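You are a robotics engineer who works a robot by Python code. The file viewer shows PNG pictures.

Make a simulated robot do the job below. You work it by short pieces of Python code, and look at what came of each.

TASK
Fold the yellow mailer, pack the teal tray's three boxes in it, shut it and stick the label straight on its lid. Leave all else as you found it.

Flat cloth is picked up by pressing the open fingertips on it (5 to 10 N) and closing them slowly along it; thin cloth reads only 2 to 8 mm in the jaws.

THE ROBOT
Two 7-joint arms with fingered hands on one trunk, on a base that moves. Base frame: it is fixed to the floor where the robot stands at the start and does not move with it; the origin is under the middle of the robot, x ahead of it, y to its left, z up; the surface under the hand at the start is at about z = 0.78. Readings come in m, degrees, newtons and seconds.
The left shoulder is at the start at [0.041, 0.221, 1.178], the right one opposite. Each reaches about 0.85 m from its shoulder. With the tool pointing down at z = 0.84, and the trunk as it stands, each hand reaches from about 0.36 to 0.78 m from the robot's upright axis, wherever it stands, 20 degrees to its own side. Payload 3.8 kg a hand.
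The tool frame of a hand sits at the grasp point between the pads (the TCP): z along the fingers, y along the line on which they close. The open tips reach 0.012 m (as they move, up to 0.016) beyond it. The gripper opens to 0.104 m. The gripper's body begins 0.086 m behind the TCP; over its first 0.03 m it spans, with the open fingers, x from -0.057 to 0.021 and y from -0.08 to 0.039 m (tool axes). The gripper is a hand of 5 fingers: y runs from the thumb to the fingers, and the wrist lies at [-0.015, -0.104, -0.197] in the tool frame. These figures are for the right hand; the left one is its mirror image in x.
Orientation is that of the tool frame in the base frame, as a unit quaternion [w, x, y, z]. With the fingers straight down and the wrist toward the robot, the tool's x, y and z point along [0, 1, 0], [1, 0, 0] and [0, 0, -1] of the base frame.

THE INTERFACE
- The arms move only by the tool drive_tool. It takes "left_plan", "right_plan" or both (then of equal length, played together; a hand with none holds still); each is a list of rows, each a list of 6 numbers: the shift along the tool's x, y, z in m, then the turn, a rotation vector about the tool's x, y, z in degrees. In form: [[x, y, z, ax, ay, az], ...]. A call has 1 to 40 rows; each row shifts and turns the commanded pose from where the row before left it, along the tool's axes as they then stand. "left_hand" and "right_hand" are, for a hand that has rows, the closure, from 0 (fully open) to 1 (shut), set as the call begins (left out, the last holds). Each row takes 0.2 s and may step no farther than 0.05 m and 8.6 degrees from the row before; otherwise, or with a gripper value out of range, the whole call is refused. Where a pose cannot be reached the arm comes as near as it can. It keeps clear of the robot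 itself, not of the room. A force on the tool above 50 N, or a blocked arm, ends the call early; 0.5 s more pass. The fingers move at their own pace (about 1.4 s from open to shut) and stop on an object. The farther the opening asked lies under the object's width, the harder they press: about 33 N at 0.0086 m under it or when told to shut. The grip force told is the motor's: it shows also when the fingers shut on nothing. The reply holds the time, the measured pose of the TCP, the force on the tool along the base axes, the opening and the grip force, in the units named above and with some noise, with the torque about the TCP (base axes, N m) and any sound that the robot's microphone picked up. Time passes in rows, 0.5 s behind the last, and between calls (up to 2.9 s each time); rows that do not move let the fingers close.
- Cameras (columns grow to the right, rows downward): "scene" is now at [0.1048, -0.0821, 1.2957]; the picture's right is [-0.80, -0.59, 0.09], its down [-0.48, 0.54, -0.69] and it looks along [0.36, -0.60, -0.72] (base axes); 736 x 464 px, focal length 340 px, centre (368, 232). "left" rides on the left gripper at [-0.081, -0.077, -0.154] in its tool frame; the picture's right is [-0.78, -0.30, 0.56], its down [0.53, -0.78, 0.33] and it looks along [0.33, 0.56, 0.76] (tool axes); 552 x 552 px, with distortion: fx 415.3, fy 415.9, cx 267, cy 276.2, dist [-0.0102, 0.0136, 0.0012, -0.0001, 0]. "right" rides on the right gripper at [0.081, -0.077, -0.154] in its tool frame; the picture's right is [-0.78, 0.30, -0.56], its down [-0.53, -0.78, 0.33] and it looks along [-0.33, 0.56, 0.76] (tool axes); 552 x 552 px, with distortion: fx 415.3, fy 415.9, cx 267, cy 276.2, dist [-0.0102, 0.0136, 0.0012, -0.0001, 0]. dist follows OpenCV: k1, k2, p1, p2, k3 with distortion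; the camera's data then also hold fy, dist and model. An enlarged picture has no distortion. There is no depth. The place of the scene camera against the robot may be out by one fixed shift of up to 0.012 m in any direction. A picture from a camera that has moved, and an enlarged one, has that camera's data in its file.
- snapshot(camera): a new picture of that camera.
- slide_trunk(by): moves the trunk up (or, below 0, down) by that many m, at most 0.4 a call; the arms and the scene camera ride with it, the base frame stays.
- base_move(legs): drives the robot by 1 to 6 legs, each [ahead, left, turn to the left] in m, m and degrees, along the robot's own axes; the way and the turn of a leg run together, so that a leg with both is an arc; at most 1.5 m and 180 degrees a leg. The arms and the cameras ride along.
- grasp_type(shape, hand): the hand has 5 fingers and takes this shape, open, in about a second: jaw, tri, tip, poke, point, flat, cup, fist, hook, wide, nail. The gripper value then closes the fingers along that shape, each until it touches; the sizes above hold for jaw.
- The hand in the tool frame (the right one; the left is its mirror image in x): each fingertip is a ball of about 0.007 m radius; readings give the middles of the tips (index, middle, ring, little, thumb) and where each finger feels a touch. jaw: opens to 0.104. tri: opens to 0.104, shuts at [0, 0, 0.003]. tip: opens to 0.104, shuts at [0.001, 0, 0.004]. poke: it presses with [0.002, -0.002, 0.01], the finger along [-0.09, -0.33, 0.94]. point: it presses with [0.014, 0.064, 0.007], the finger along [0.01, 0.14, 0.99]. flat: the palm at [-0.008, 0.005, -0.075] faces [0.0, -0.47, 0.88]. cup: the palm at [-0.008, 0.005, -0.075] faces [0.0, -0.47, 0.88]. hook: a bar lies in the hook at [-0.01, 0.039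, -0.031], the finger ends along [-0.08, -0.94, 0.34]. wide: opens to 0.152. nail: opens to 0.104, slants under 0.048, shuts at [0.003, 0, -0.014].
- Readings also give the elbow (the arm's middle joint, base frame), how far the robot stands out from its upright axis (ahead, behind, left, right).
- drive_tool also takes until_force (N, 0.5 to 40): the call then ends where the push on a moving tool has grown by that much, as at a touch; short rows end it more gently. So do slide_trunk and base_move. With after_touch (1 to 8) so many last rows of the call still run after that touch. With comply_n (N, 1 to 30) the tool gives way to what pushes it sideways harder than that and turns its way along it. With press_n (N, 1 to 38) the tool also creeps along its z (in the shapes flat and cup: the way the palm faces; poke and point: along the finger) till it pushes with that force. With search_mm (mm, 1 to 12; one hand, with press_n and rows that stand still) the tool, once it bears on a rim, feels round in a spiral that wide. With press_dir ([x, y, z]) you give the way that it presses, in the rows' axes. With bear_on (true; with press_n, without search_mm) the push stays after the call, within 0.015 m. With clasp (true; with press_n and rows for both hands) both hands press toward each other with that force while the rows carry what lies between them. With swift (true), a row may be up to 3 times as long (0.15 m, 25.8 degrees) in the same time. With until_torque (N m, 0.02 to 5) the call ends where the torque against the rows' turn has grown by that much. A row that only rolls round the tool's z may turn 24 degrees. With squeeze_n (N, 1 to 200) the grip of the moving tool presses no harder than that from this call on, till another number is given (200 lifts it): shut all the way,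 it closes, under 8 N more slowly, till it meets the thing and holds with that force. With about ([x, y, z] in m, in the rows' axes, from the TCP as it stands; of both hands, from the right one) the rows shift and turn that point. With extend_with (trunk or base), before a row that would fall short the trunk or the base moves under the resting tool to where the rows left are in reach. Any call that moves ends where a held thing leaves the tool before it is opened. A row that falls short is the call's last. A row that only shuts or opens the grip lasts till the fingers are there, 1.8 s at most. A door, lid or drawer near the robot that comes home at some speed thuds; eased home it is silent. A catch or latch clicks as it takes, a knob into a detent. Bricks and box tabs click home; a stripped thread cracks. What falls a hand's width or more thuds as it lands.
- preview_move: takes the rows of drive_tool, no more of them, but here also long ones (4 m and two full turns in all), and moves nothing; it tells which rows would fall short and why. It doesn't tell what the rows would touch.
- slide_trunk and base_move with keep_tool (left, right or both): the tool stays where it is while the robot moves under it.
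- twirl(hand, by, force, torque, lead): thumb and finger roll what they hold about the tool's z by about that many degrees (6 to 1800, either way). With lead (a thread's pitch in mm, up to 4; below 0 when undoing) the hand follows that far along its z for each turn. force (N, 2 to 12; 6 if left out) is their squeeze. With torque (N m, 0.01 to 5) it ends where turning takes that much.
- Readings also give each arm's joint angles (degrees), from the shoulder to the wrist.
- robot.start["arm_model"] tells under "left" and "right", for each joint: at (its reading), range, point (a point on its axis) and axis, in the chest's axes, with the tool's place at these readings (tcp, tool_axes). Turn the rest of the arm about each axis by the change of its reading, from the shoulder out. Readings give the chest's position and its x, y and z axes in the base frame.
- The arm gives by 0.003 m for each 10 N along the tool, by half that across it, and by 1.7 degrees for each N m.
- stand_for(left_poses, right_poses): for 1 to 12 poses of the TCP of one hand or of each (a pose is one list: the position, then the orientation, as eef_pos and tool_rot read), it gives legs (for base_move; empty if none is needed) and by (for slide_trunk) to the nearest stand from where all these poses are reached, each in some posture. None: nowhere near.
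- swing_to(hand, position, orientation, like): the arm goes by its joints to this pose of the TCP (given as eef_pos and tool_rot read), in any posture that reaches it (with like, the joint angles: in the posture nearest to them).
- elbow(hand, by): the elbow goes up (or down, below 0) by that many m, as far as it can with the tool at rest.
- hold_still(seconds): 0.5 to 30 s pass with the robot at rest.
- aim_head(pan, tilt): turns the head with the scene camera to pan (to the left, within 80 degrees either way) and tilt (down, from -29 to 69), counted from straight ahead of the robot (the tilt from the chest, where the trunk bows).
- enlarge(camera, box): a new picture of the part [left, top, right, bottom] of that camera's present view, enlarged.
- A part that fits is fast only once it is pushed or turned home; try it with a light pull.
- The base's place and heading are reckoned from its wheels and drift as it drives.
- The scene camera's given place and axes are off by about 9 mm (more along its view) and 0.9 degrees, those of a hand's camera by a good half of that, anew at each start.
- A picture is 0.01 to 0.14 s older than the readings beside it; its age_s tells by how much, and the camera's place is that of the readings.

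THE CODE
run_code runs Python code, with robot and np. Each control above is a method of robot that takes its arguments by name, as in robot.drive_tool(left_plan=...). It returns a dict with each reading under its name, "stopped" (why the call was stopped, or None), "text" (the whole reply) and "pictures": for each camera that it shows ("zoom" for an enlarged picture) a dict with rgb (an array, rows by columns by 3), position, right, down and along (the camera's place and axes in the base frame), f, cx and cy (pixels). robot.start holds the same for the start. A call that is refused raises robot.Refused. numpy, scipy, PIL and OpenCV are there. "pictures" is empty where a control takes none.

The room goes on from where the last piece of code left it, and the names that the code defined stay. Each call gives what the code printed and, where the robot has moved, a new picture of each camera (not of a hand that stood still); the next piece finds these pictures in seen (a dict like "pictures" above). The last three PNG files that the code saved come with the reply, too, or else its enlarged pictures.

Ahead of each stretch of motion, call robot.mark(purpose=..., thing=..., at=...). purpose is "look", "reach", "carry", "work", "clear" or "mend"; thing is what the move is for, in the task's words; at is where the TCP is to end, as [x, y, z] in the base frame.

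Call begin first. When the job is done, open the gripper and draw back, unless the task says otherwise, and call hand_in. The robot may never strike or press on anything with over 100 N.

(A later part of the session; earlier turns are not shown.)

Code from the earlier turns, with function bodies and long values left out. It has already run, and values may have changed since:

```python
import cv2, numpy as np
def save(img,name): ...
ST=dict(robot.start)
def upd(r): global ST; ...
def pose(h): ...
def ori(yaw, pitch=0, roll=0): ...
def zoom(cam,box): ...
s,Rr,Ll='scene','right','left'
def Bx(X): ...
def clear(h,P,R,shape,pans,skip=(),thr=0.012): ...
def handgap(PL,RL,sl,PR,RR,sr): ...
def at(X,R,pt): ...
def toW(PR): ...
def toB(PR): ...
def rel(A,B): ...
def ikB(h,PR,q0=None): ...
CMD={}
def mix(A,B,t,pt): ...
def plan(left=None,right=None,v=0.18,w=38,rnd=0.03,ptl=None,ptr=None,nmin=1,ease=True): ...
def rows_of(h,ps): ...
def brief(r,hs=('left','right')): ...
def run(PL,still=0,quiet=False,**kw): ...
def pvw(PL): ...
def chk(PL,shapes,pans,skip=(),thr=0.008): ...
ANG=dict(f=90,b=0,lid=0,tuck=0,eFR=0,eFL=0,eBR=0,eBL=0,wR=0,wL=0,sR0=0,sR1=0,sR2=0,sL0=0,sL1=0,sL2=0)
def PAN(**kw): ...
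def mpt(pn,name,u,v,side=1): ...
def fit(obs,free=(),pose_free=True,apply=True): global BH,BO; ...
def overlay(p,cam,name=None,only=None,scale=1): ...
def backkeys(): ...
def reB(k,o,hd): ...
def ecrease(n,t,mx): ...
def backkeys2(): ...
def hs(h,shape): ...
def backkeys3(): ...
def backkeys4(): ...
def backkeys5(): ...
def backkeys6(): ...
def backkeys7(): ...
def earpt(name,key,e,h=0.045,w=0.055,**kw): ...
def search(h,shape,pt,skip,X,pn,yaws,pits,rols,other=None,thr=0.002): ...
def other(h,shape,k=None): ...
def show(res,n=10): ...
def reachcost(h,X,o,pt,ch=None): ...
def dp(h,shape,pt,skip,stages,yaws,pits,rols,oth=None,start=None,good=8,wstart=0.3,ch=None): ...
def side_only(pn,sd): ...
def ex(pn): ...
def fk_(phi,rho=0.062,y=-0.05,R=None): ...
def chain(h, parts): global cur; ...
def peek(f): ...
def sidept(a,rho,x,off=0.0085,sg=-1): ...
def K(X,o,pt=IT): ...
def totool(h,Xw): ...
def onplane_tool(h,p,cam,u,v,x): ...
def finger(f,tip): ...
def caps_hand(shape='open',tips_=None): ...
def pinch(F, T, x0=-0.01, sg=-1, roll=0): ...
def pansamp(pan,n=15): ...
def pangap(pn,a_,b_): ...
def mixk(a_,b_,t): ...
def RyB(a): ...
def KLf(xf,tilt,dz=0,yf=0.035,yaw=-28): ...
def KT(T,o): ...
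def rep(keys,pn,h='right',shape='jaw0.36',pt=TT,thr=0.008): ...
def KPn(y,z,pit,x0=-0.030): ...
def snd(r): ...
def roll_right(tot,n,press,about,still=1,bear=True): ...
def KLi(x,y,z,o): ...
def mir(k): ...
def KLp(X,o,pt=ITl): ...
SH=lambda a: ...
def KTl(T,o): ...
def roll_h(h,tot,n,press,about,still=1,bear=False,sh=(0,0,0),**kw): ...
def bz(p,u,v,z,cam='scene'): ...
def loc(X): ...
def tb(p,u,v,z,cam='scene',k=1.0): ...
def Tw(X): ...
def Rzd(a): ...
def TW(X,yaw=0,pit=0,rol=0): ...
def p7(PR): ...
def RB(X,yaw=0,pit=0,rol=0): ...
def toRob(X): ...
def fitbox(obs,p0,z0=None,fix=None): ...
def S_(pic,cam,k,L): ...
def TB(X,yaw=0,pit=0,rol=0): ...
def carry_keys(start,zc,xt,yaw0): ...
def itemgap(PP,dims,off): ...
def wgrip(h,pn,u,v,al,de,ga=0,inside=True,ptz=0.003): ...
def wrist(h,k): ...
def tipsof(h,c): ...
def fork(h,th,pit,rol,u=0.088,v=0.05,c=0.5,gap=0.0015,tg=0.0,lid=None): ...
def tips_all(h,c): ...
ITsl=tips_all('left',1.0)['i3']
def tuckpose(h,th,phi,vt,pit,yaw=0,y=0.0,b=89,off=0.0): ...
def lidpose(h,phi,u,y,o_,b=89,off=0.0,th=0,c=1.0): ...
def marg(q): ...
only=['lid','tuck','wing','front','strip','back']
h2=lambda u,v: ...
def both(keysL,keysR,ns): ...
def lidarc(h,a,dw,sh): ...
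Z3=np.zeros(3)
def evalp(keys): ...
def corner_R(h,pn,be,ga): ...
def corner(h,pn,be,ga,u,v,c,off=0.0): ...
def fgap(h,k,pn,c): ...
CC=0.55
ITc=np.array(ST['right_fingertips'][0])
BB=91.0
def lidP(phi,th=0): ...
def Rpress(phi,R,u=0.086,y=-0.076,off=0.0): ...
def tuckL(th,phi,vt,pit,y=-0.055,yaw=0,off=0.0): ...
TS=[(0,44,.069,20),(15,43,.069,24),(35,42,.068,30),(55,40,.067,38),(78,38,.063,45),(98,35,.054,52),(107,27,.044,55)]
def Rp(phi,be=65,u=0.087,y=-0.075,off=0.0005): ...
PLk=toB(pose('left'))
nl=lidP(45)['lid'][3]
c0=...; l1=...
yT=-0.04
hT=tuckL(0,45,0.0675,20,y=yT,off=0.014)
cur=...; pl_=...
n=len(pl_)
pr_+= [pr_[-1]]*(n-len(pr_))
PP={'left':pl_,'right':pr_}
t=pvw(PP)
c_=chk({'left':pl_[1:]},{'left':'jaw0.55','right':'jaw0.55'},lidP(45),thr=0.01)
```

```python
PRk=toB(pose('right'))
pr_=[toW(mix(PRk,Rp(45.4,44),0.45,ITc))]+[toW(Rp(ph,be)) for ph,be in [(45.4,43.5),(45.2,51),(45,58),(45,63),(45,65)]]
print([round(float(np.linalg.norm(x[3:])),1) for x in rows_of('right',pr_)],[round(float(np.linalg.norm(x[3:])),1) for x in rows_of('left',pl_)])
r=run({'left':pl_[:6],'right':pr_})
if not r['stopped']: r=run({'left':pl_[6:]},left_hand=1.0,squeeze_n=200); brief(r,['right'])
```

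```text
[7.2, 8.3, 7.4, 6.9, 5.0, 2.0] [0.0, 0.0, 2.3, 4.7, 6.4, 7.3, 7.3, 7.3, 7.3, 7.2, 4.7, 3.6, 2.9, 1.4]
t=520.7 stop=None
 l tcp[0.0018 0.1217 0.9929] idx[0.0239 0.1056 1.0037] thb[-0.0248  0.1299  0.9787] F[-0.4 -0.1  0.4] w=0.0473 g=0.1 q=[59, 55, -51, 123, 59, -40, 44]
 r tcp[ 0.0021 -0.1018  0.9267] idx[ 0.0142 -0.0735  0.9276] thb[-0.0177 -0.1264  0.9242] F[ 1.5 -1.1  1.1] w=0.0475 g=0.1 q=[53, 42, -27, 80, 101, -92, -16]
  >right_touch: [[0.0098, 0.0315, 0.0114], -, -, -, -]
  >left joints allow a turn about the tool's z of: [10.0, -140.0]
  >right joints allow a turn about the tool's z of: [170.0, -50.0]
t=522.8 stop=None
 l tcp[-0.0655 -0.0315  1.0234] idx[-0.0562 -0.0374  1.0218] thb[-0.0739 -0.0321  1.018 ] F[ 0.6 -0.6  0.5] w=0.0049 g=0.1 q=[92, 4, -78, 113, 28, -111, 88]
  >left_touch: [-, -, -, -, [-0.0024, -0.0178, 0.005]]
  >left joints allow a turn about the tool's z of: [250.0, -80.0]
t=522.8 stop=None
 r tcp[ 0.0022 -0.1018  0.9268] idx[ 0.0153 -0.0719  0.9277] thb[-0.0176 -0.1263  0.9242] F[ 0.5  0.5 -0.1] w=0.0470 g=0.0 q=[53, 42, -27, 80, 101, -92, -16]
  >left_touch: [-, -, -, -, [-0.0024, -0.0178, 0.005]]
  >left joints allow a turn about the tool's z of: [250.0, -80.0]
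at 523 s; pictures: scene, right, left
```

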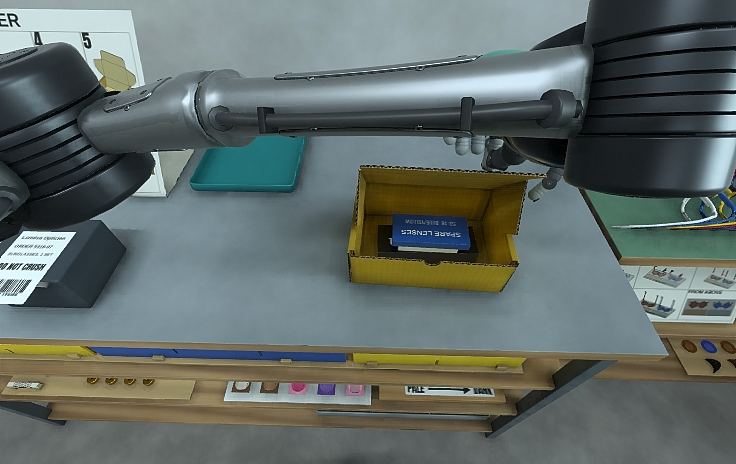

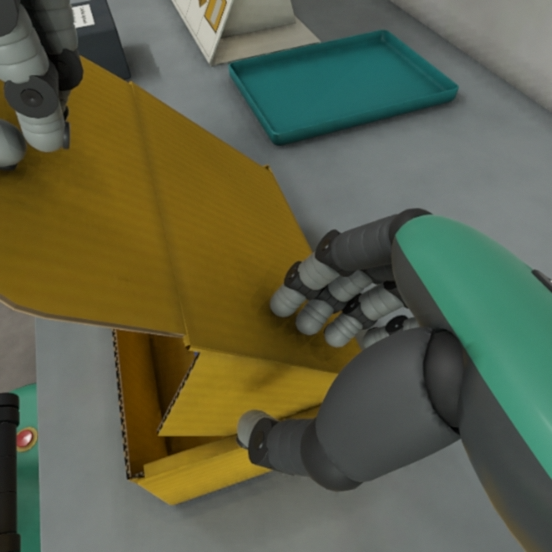

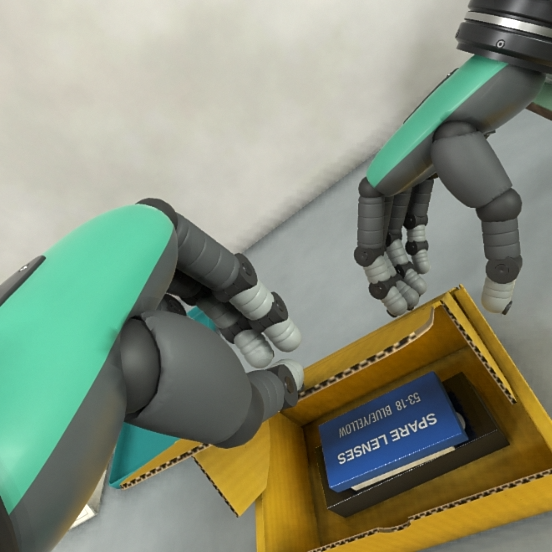

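```python
r=upd(robot.hold_still(seconds=0.5)); brief(r); print(ST['left_fingertips'])
pr=robot.snapshot(camera='right')['pictures']['right']; pl=robot.snapshot(camera='left')['pictures']['left']
z1=zoom(s,[335,135,575,305]); save(z1['rgb'],'s.png')
save(cv2.resize(pr['rgb'],None,fx=2,fy=2,interpolation=cv2.INTER_CUBIC),'r.png'); save(cv2.resize(pl['rgb'],None,fx=2,fy=2,interpolation=cv2.INTER_CUBIC),'l.png')
```

```text
t=523.3 stop=None
 l tcp[-0.0656 -0.0315  1.0235] idx[-0.0602 -0.0377  1.0208] thb[-0.0692 -0.0315  1.0205] F[ 0.2 -0.2  1. ] w=0.0000 g=32.5 q=[92, 4, -78, 113, 28, -111, 88]
 r tcp[ 0.0022 -0.1016  0.9267] idx[ 0.0153 -0.0717  0.9276] thb[-0.0177 -0.1261  0.9241] F[-1.2  0.4 -0.7] w=0.0470 g=0.0 q=[53, 42, -27, 80, 101, -92, -16]
  >left_mean force: [0.34, 0.17, 0.32]
  >right_mean force: [0.02, 0.12, -0.32]
[[-0.0062, 0.0041, 0.0044], [0.0106, 0.0029, 0.0038], [0.0278, 0.0034, 0.0005], [0.0416, 0.0066, -0.0115], [0.0, -0.0044, 0.0016]]
at 523 s; pictures: scene, left, s.png, r.png, l.png
```

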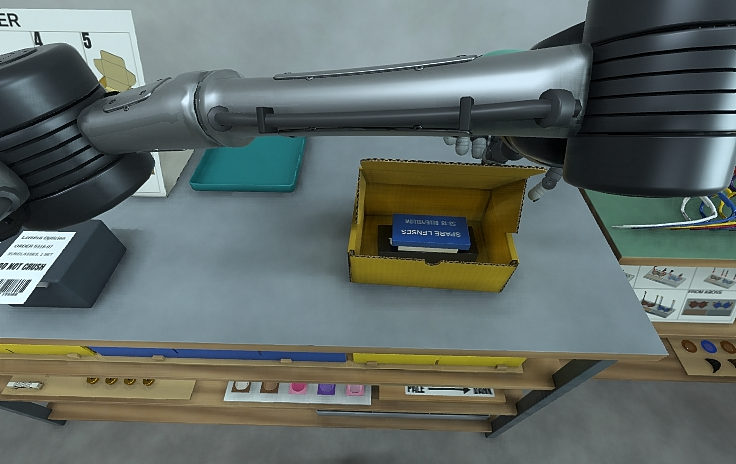

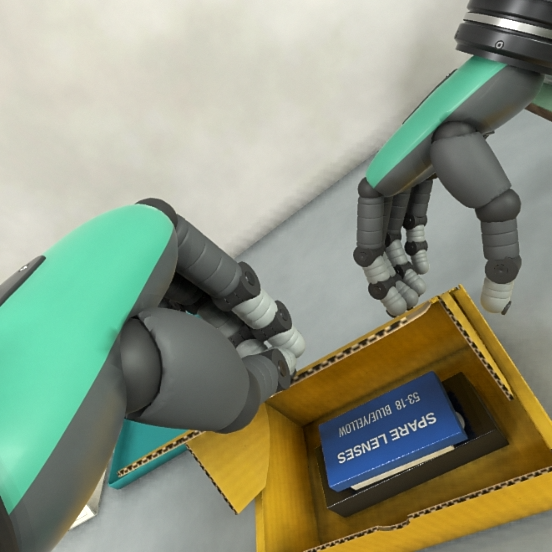

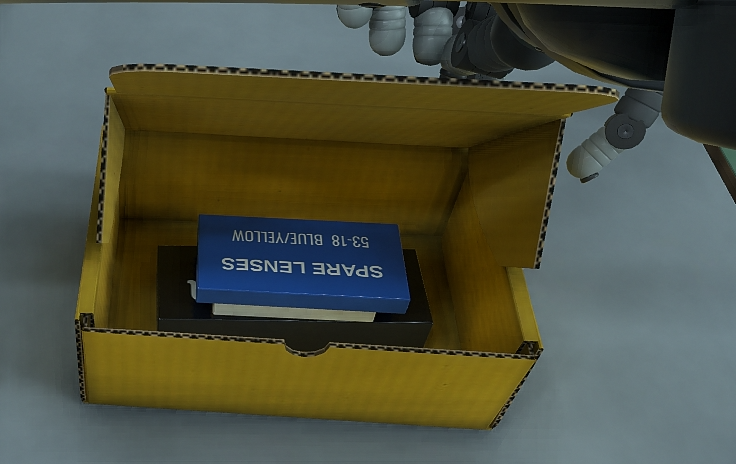

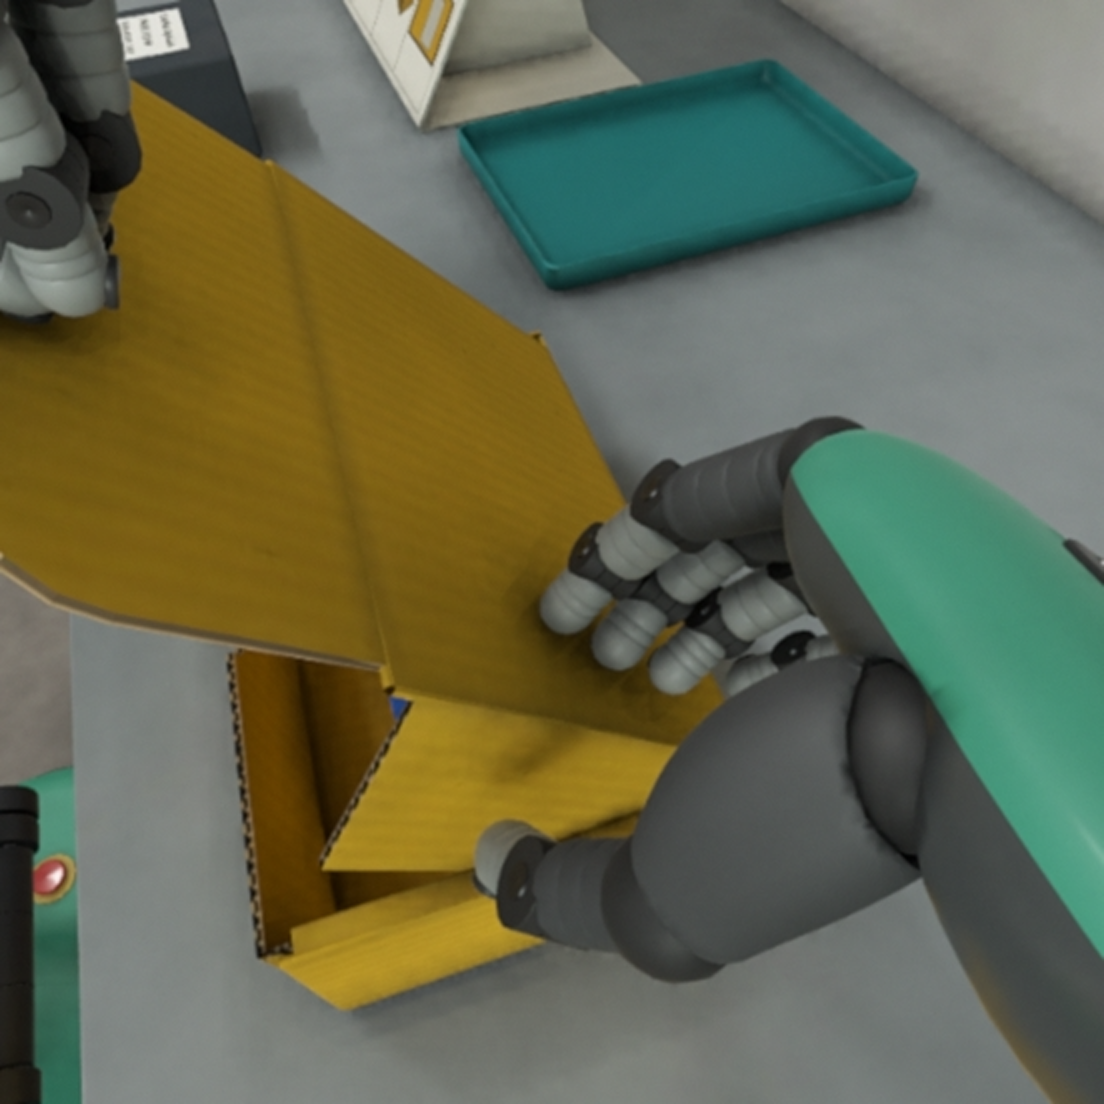

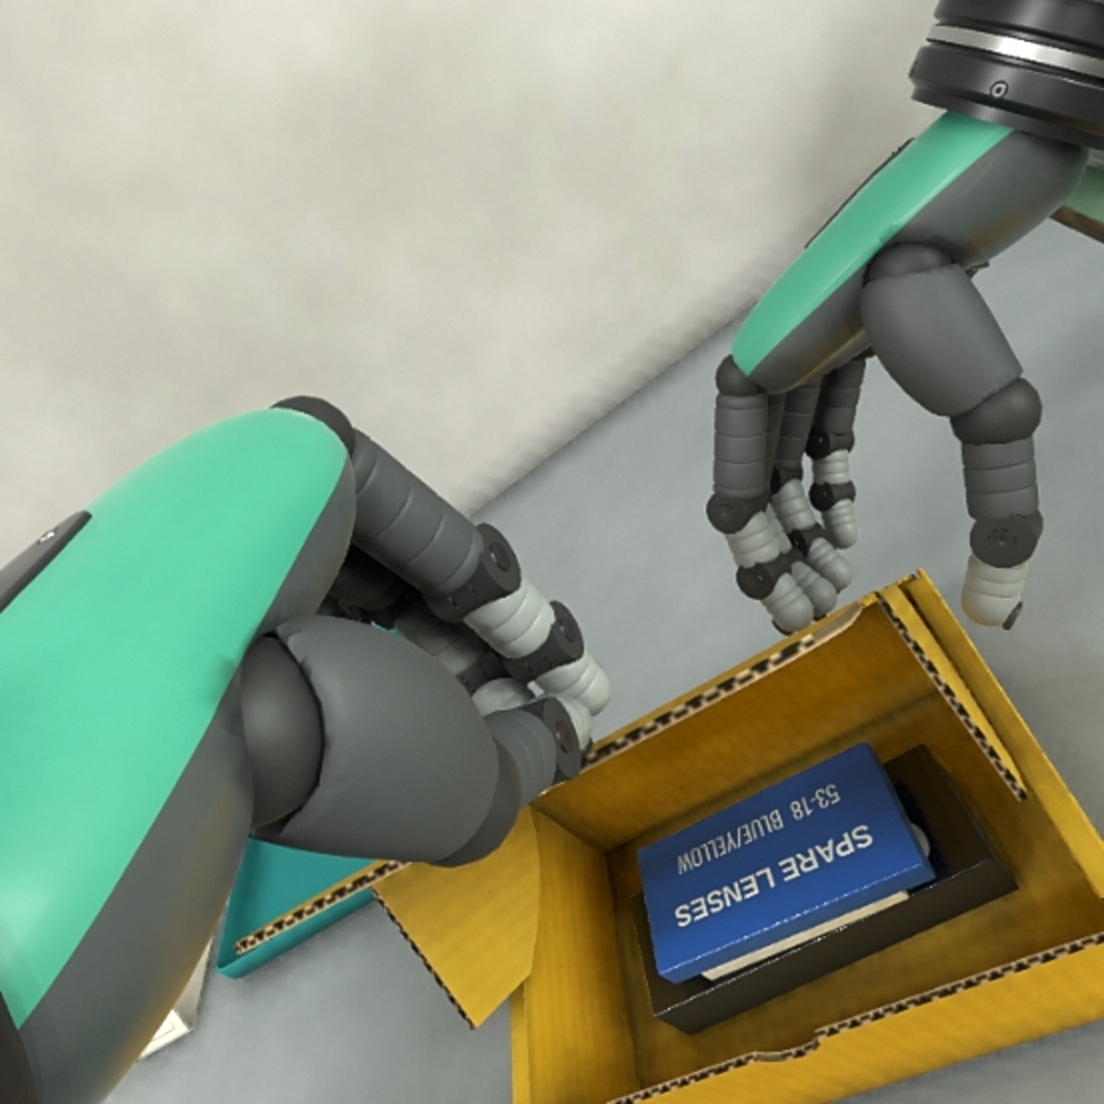

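```python
ANG.update(lid=41,wR=88,wL=88,tuck=0,b=90,f=85)
obs=[(pr,Rr,*h2(324,869),('wingR',.11,.068,-1)),(pr,Rr,*h2(390,691),('lid',-.103,.1405,0)),(pr,Rr,*h2(269,163),('lid',.103,.1405,0)),(pr,Rr,*h2(260,957),('front',-.1135,.0778,0)),(pr,Rr,*h2(537,336),('back',.112,.0778,0)),(pr,Rr,*h2(345,1009),('front',-.116,0,-1)),
     (pl,Ll,*h2(1022,799),('wingR',.11,.068,1)),(pl,Ll,*h2(474,1027),('wingL',.11,.068,1)),(pl,Ll,*h2(786,1048),('front',0,.0778,0)),
     (z1,s,307,344,('front',0,.0778,0)),(z1,s,108,91,('lid',.103,.1405,0)),(z1,s,571,114,('lid',-.103,.1405,0)),(z1,s,538,267,('wingR',.11,.068,0)),(z1,s,100,241,('wingL',.11,.068,0)),(z1,s,362,77,('tuck',0,.072,0)),(z1,s,83,401,('front',.1135,0,-1)),(z1,s,492,429,('front',-.1135,0,-1))]
fit(obs,free=('lid','wR','wL','b','f','tuck'))
overlay(pr,Rr,'r.png',only,scale=2); overlay(pl,Ll,'l.png',only,scale=2); overlay(z1,s,'s.png',only)
pn=PAN(); o,e1,e2,n,_=pn['tuck']; P,R=toB(pose('left'))
for t in np.array(ST['left_fingertips'])[[0,1,4]]: X=P+R@t; print([round(float((X-o)@a),4) for a in(e1,e2,-n)])
print(fgap('right',toB(pose('right')),pn,CC),180-ANG['b']-ANG['lid'])
```

```text
moved [-6.2  0. ] turn -1.75 {'lid': 40.4, 'wR': 87.8, 'wL': 89.0, 'b': 90.9, 'f': 84.0, 'tuck': 1.0} res mm [1.4 1.4 0.7 2.3 1.6 2.3 0.8 2.2 1.9 1.9 2.8 0.6 0.4 1.9 1.2 1.1 1.8]
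[-0.0394, 0.0638, 0.0156]
[-0.0226, 0.0652, 0.0144]
[-0.0334, 0.0698, 0.0087]
(np.float64(0.0014594554931745777), np.str_('i3'), np.float64(0.08314961046546632), np.float64(-0.07280972824416139)) 48.70860282478602
at 523 s; pictures: r.png, l.png, s.png
```

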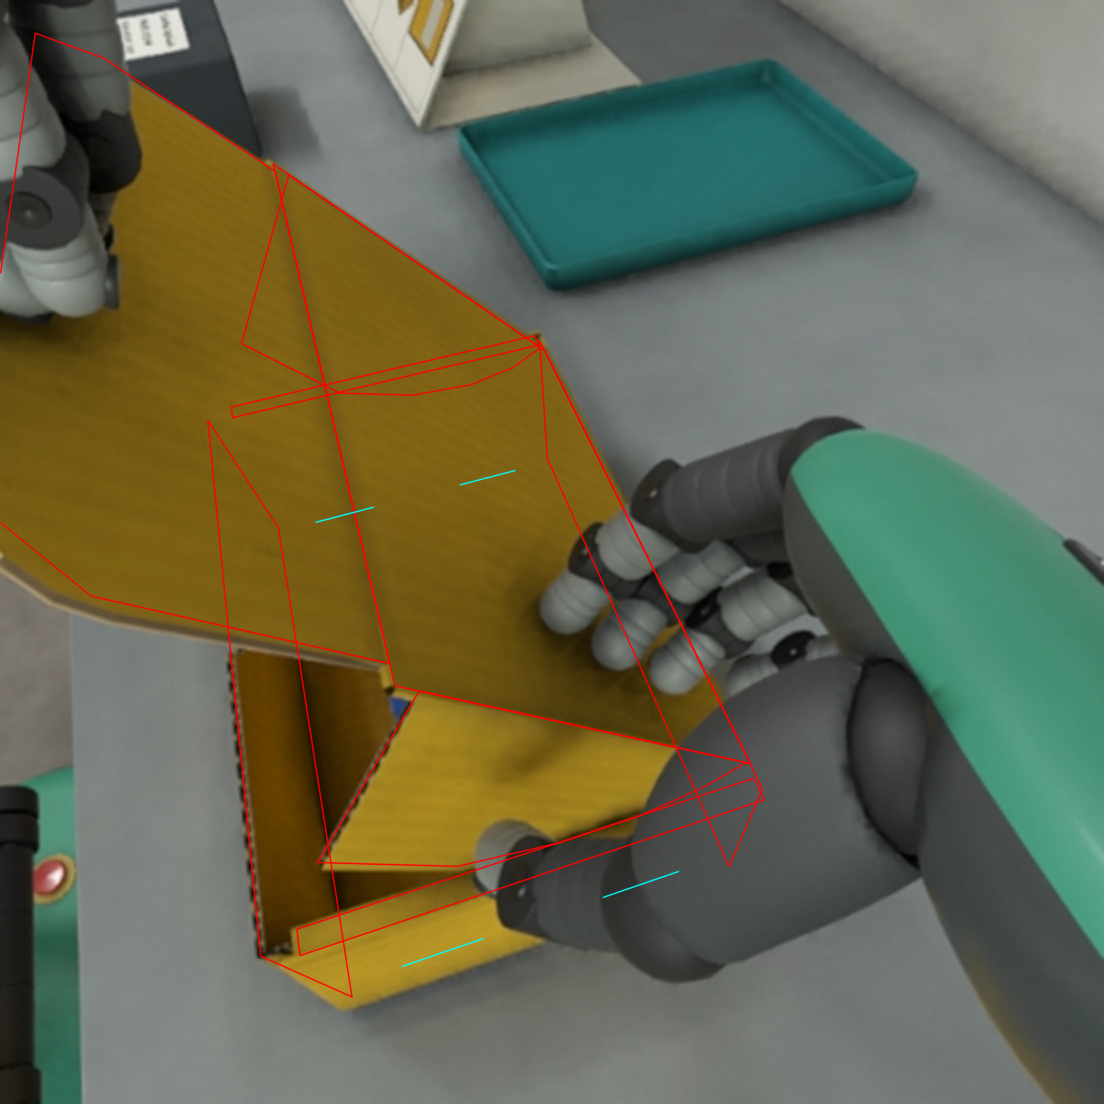

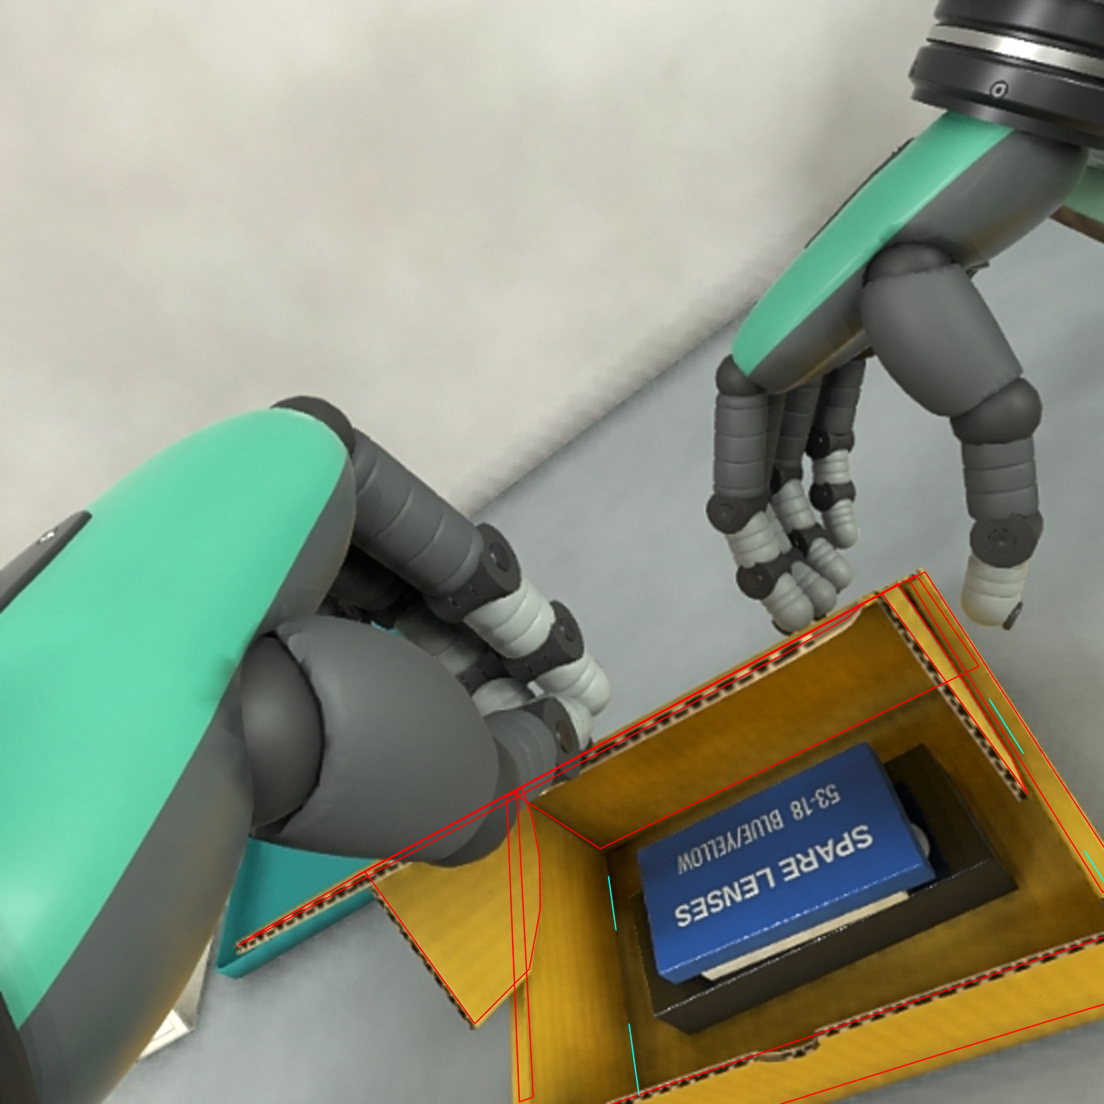

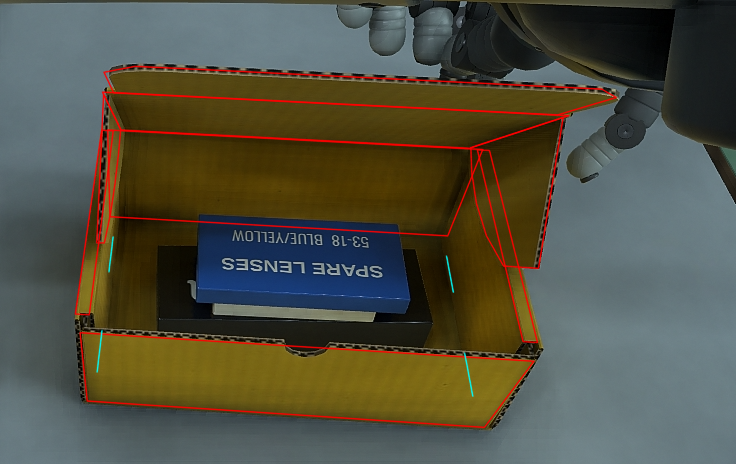

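```python
BB=ANG['b']; ANG.update(wL=89,wR=89)
CN=0.97; TN=tips_all('left',CN); print(TN['i3'],TN['t3'])
def tuckN(th,phi,pit,y=-0.04,bias=0.001,vt=None,off=0.0):
    pn=lidP(phi,th); o,e1,e2,n,_=pn['tuck']; R=ori(0,pit,0); o=o+0.001*pn['lid'][2]
    d=R@(TN['t3']-TN['i3']); ta,tn=d@e2,0.0087-d@n
    if vt is None:
        dn=max(abs(tn)-0.0015,0); vt=0.072+np.sqrt(max(0.008**2-dn**2,0))-ta-bias; vt=min(vt,0.0675)
    return at(o+y*e1+vt*e2-(0.0087+off)*n,R,TN['i3']),round(vt,4),round(tn,4)
TS=[(4,48,20,None),(12,47,20,None),(22,46,22,None),(33,44.5,25,None),(44,43.5,29,None),(55,42,34,None),(66,40.5,40,None),(78,39,48,None),(88,37.5,52,.058),(98,35.5,54,.055),(104,32,55,.051),(107,27,55,.044)]
for th,phi,pit,vt in TS:
    k,v_,tn=tuckN(th,phi,pit,vt=vt); pn=lidP(phi,th); print(th,phi,pit,v_,tn,k[0].round(4),mpt(pn,'tuck',0,.072,-1).round(4)[[0,2]],clear('left',*k,'jaw0.97',pn,thr=0.004))
print(toB(pose('left'))[0],mpt(PAN(),'front',0,.0778,1))
P,R=toB(pose('right')); X=P+R@ITc; o,ey,eu,n,_=PAN()['lid']; uR,yR_=(X-o)@eu,(X-o)@ey; print(uR,yR_,-(X-o)@n)
```

```text
[-0.006   0.0085  0.004 ] [ 0.     -0.0096  0.002 ]
4 48 20 0.0674 -0.0067 [-0.0752 -0.034   1.0165] [-0.0735  1.013 ] {'t3-tuck': -1, 'm3-tuck': 0, 'i3-tuck': 0, 'r3-tuck': 3}
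12 47 20 0.0662 -0.005 [-0.0838 -0.034   1.0069] [-0.0827  1.0028] {'t3-tuck': -1, 'm3-tuck': 0, 'i3-tuck': 0, 'r3-tuck': 3}
22 46 22 0.0649 -0.0029 [-0.0921 -0.034   0.9941] [-0.0915  0.9892] {'t3-tuck': -1, 'm3-tuck': 0, 'i3-tuck': 0, 'r3-tuck': 4}
33 44.5 25 0.0633 -0.0005 [-0.0993 -0.034   0.9779] [-0.0991  0.9718] {'t3-tuck': -2, 'm3-tuck': 1, 'i3-tuck': 1}
44 43.5 29 0.0622 0.0018 [-0.1029 -0.034   0.9625] [-0.1026  0.9551] {'t3-tuck': -1, 'm3-tuck': 1, 'i3-tuck': 1}
55 42 34 0.061 0.0041 [-0.1044 -0.034   0.9455] [-0.1035  0.9369] {'t3-tuck': -1, 'm3-tuck': 1, 'i3-tuck': 1}
66 40.5 40 0.0596 0.0061 [-0.1028 -0.034   0.9293] [-0.1011  0.9192] {'t3-tuck': 0, 'm3-tuck': 1, 'i3-tuck': 1}
78 39 48 0.0577 0.0078 [-0.0975 -0.034   0.9134] [-0.0947  0.9019] {'t3-tuck': 0, 'm3-tuck': 1, 'i3-tuck': 1}
88 37.5 52 0.058 0.0102 [-0.0928 -0.034   0.9003] [-0.087   0.8886] {'m3-tuck': 1, 'i3-tuck': 1, 't3-tuck': 2}
98 35.5 54 0.055 0.0133 [-0.085  -0.034   0.8906] [-0.0775  0.8761] {'m3-tuck': 1, 'i3-tuck': 1}
104 32 55 0.051 0.0159 [-0.0806 -0.034   0.8823] [-0.0713  0.8642] {'m3-tuck': 1, 'i3-tuck': 1, 'm2-tuck': 4}
107 27 55 0.044 0.0181 [-0.0788 -0.034   0.8756] [-0.0676  0.851 ] {'t3-front': 0, 'm3-tuck': 1, 'i3-tuck': 1, 'm2-tuck': 2}
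[-0.0584 -0.0333  1.0235] [-0.0781  0.      0.8578]
0.08315139002876397 -0.0714278337457748 0.010433981317976812
at 523 s; pictures: none, as the robot has not moved
```

```python
CMD.clear()
def Rp(phi,be=65,off=0.0005): return Rpress(phi,corner_R('right',lidP(phi),be,28),0.084,-0.0715,off)
KL=[tuckN(th,phi,pit,vt=vt)[0] for th,phi,pit,vt in TS[:8]]; KR=[Rp(phi,off=0.002) for th,phi,pit,vt in TS[:8]]
PP=both(KL,KR,[3,2,2,2,2,2,2,2]); t=pvw(PP); print(t)
robot.mark(purpose='work',thing='mailer tuck flap',at=toW(KL[-1])[0].tolist())
if 'every row' in t: r=run(PP,left_hand=CN,until_force=10); print(ST['left_fingertips'])
```

```text
17 rows: every row is in reach
t=529.1 stop=None
 l tcp[-0.0984 -0.0376  0.9124] idx[-0.0906 -0.0438  0.9157] thb[-0.1028 -0.0375  0.9031] F[-0.8 -0.4  1.6] w=0.0009 g=0.0 q=[110, -14, -123, 117, 20, -115, 134]
 r tcp[-0.0009 -0.1013  0.917 ] idx[ 0.0121 -0.0714  0.919 ] thb[-0.0204 -0.1258  0.9126] F[-0.9  0.4 -0.6] w=0.0470 g=0.0 q=[46, 46, -23, 89, 100, -86, -16]
  >left_touch: [-, -, -, -, [-0.0028, -0.0174, 0.0082]]
  >left joints allow a turn about the tool's z of: [130.0, -10.0]
  >right joints allow a turn about the tool's z of: [180.0, -60.0]
[[-0.0062, 0.0077, 0.0036], [0.011, 0.0083, 0.0045], [0.0286, 0.0098, 0.0007], [0.0427, 0.0111, -0.0125], [0.0001, -0.0098, 0.003]]
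at 529 s; pictures: scene, right, left
```

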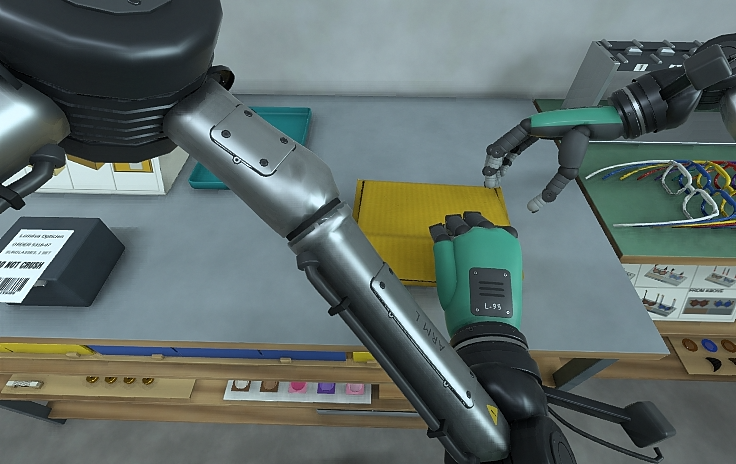

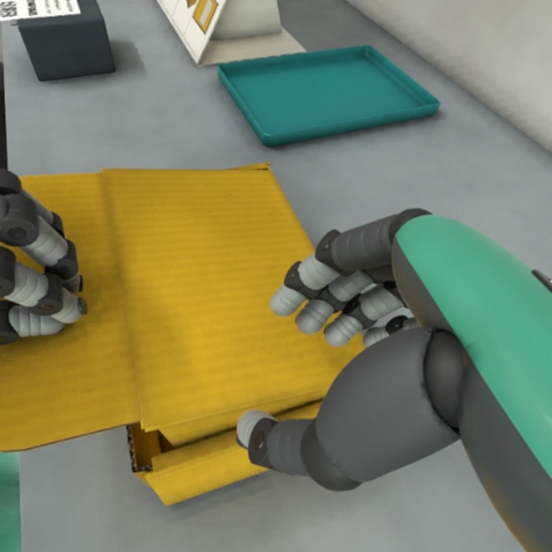

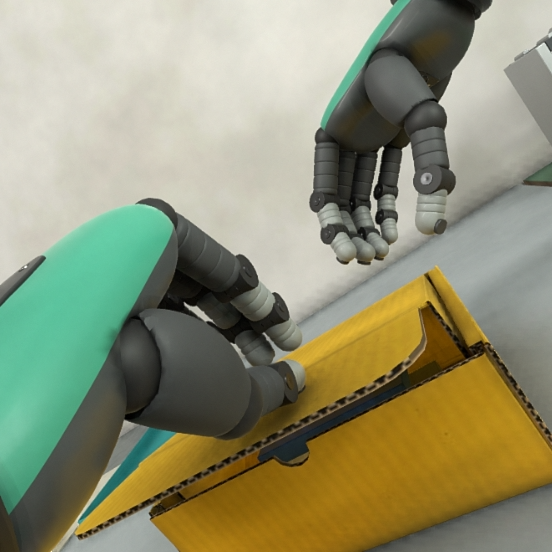

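```python
pr,pl=seen['right'],seen['left']; z1=zoom(s,[335,150,575,305]); save(z1['rgb'],'s.png')
save(cv2.resize(pr['rgb'],None,fx=2,fy=2,interpolation=cv2.INTER_CUBIC),'r.png'); save(cv2.resize(pl['rgb'],None,fx=2,fy=2,interpolation=cv2.INTER_CUBIC),'l.png')
print(Bx(np.array(ST['left_elbow'])))
```

```text
[-0.1808  0.2035  1.1655]
at 529 s; pictures: s.png, r.png, l.png
```

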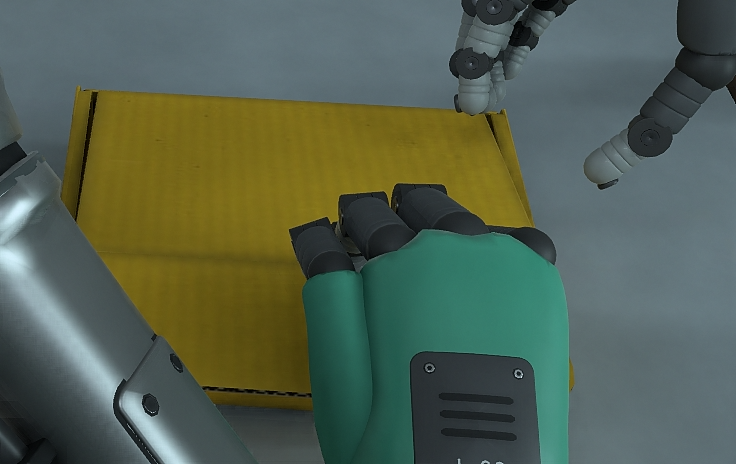

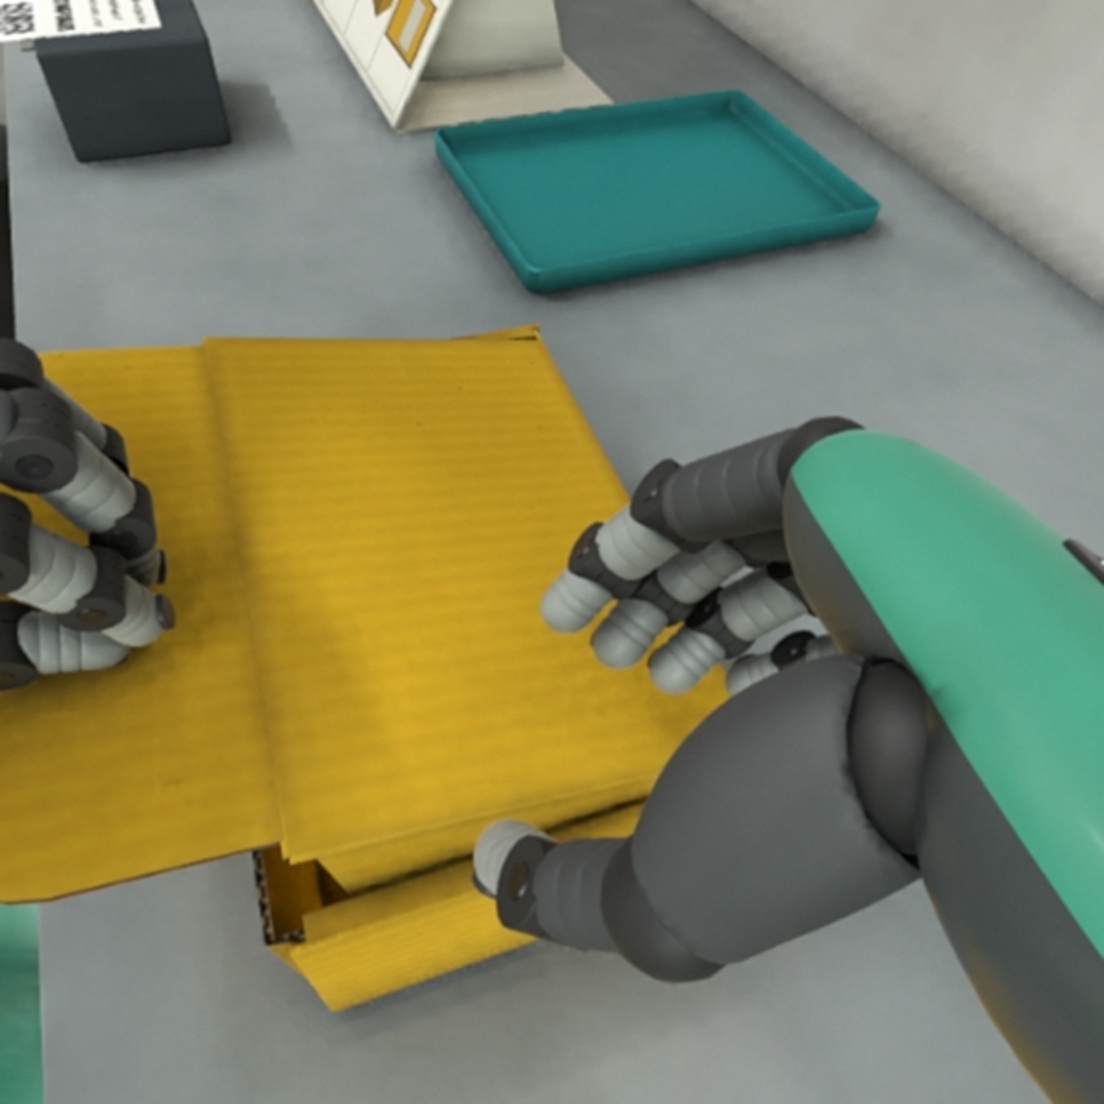

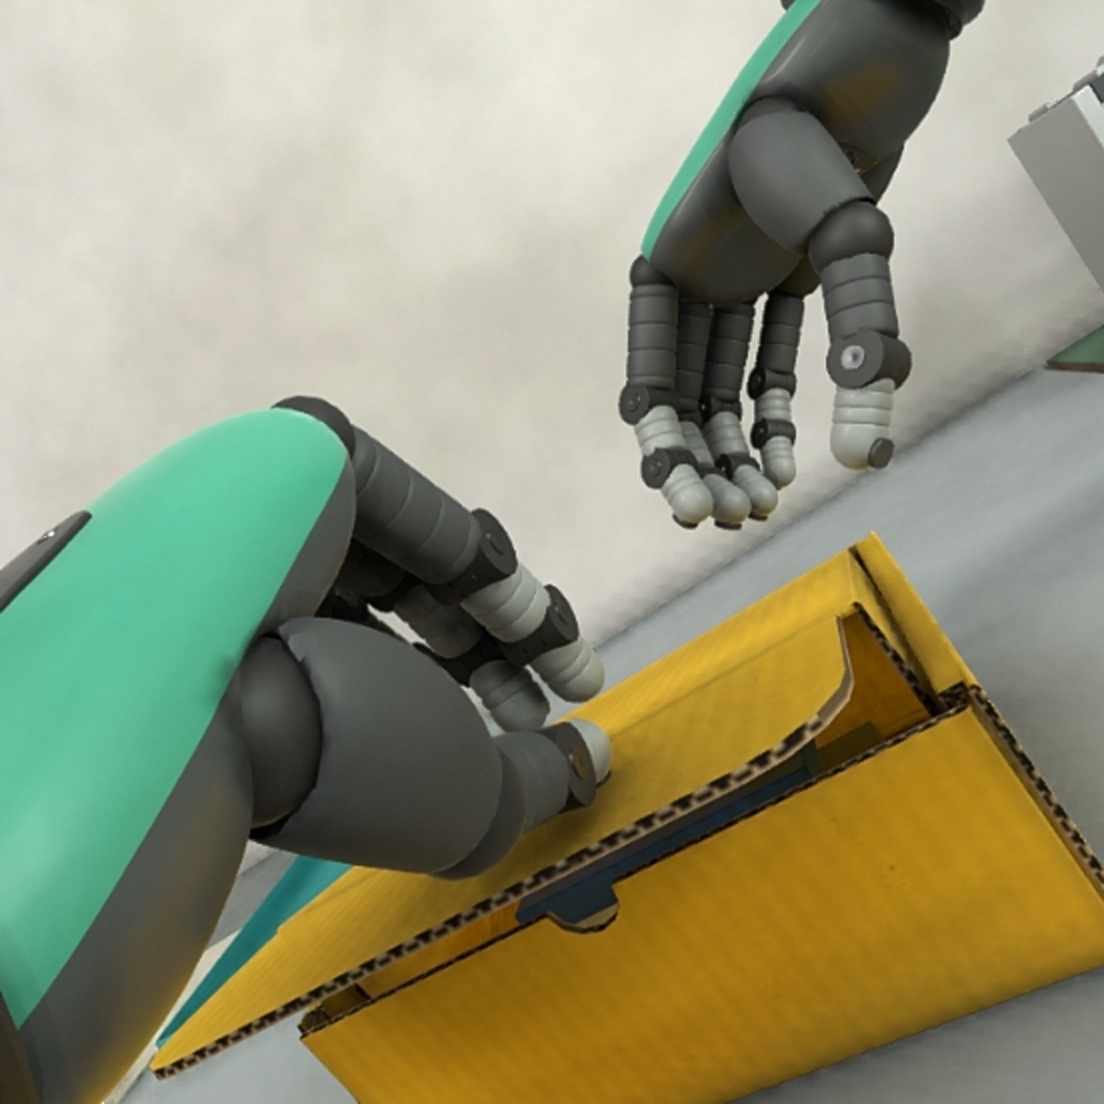

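```python
ANG.update(lid=75,tuck=15)
obs=[(pr,Rr,*h2(290,862),('lid',-.103,.1405,-1)),(pr,Rr,*h2(205,339),('lid',.103,.1405,-1)),(pr,Rr,*h2(268,942),('front',-.1135,.0778,0)),(pr,Rr,*h2(538,329),('back',.114,.0785,0)),(pr,Rr,*h2(333,1011),('front',-.116,0,-1)),
     (pl,Ll,*h2(857,604),('lid',-.103,.1405,0)),(pl,Ll,*h2(567,898),('front',0,.0778,0)),(pl,Ll,*h2(975,692),('front',-.1135,.0778,0)),(pl,Ll,*h2(303,1028),('front',.1135,.0778,0)),(pl,Ll,*h2(873,533),('back',-.115,.079,0)),(pl,Ll,*h2(800,740),('tuck',-.081,.072,0)),
     (z1,s,79,88,('back',.115,.079,0)),(z1,s,504,111,('back',-.115,.079,0))]
fit(obs,free=('lid','b','f','tuck'))
overlay(pr,Rr,'r.png',only,scale=1.5); overlay(pl,Ll,'l.png',only,scale=2); overlay(z1,s,'s.png',only)
pn=PAN(); o,e1,e2,n,_=pn['tuck']; P,R=toB(pose('left'))
for t in np.array(ST['left_fingertips'])[[0,1,4]]: X=P+R@t; print([round(float((X-o)@a),4) for a in(e1,e2,-n)])
print(180-ANG['b']-ANG['lid'],mpt(pn,'tuck',0,.072,0),mpt(pn,'tuck',0,0,0))
```

```text
moved [-1.7 -0.6] turn -0.26 {'lid': 78.7, 'b': 89.7, 'f': 86.5, 'tuck': 0.6} res mm [1.5 1.7 2.9 1.1 1.7 1.1 4.6 1.9 1.7 1.  7.4 1.7 0.9]
[-0.0436, 0.0296, 0.024]
[-0.0264, 0.0286, 0.024]
[-0.0374, 0.0392, 0.0093]
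11.597607850666364 [-0.1349  0.      0.9002] [-0.0642  0.      0.8865]
at 529 s; pictures: r.png, l.png, s.png
```

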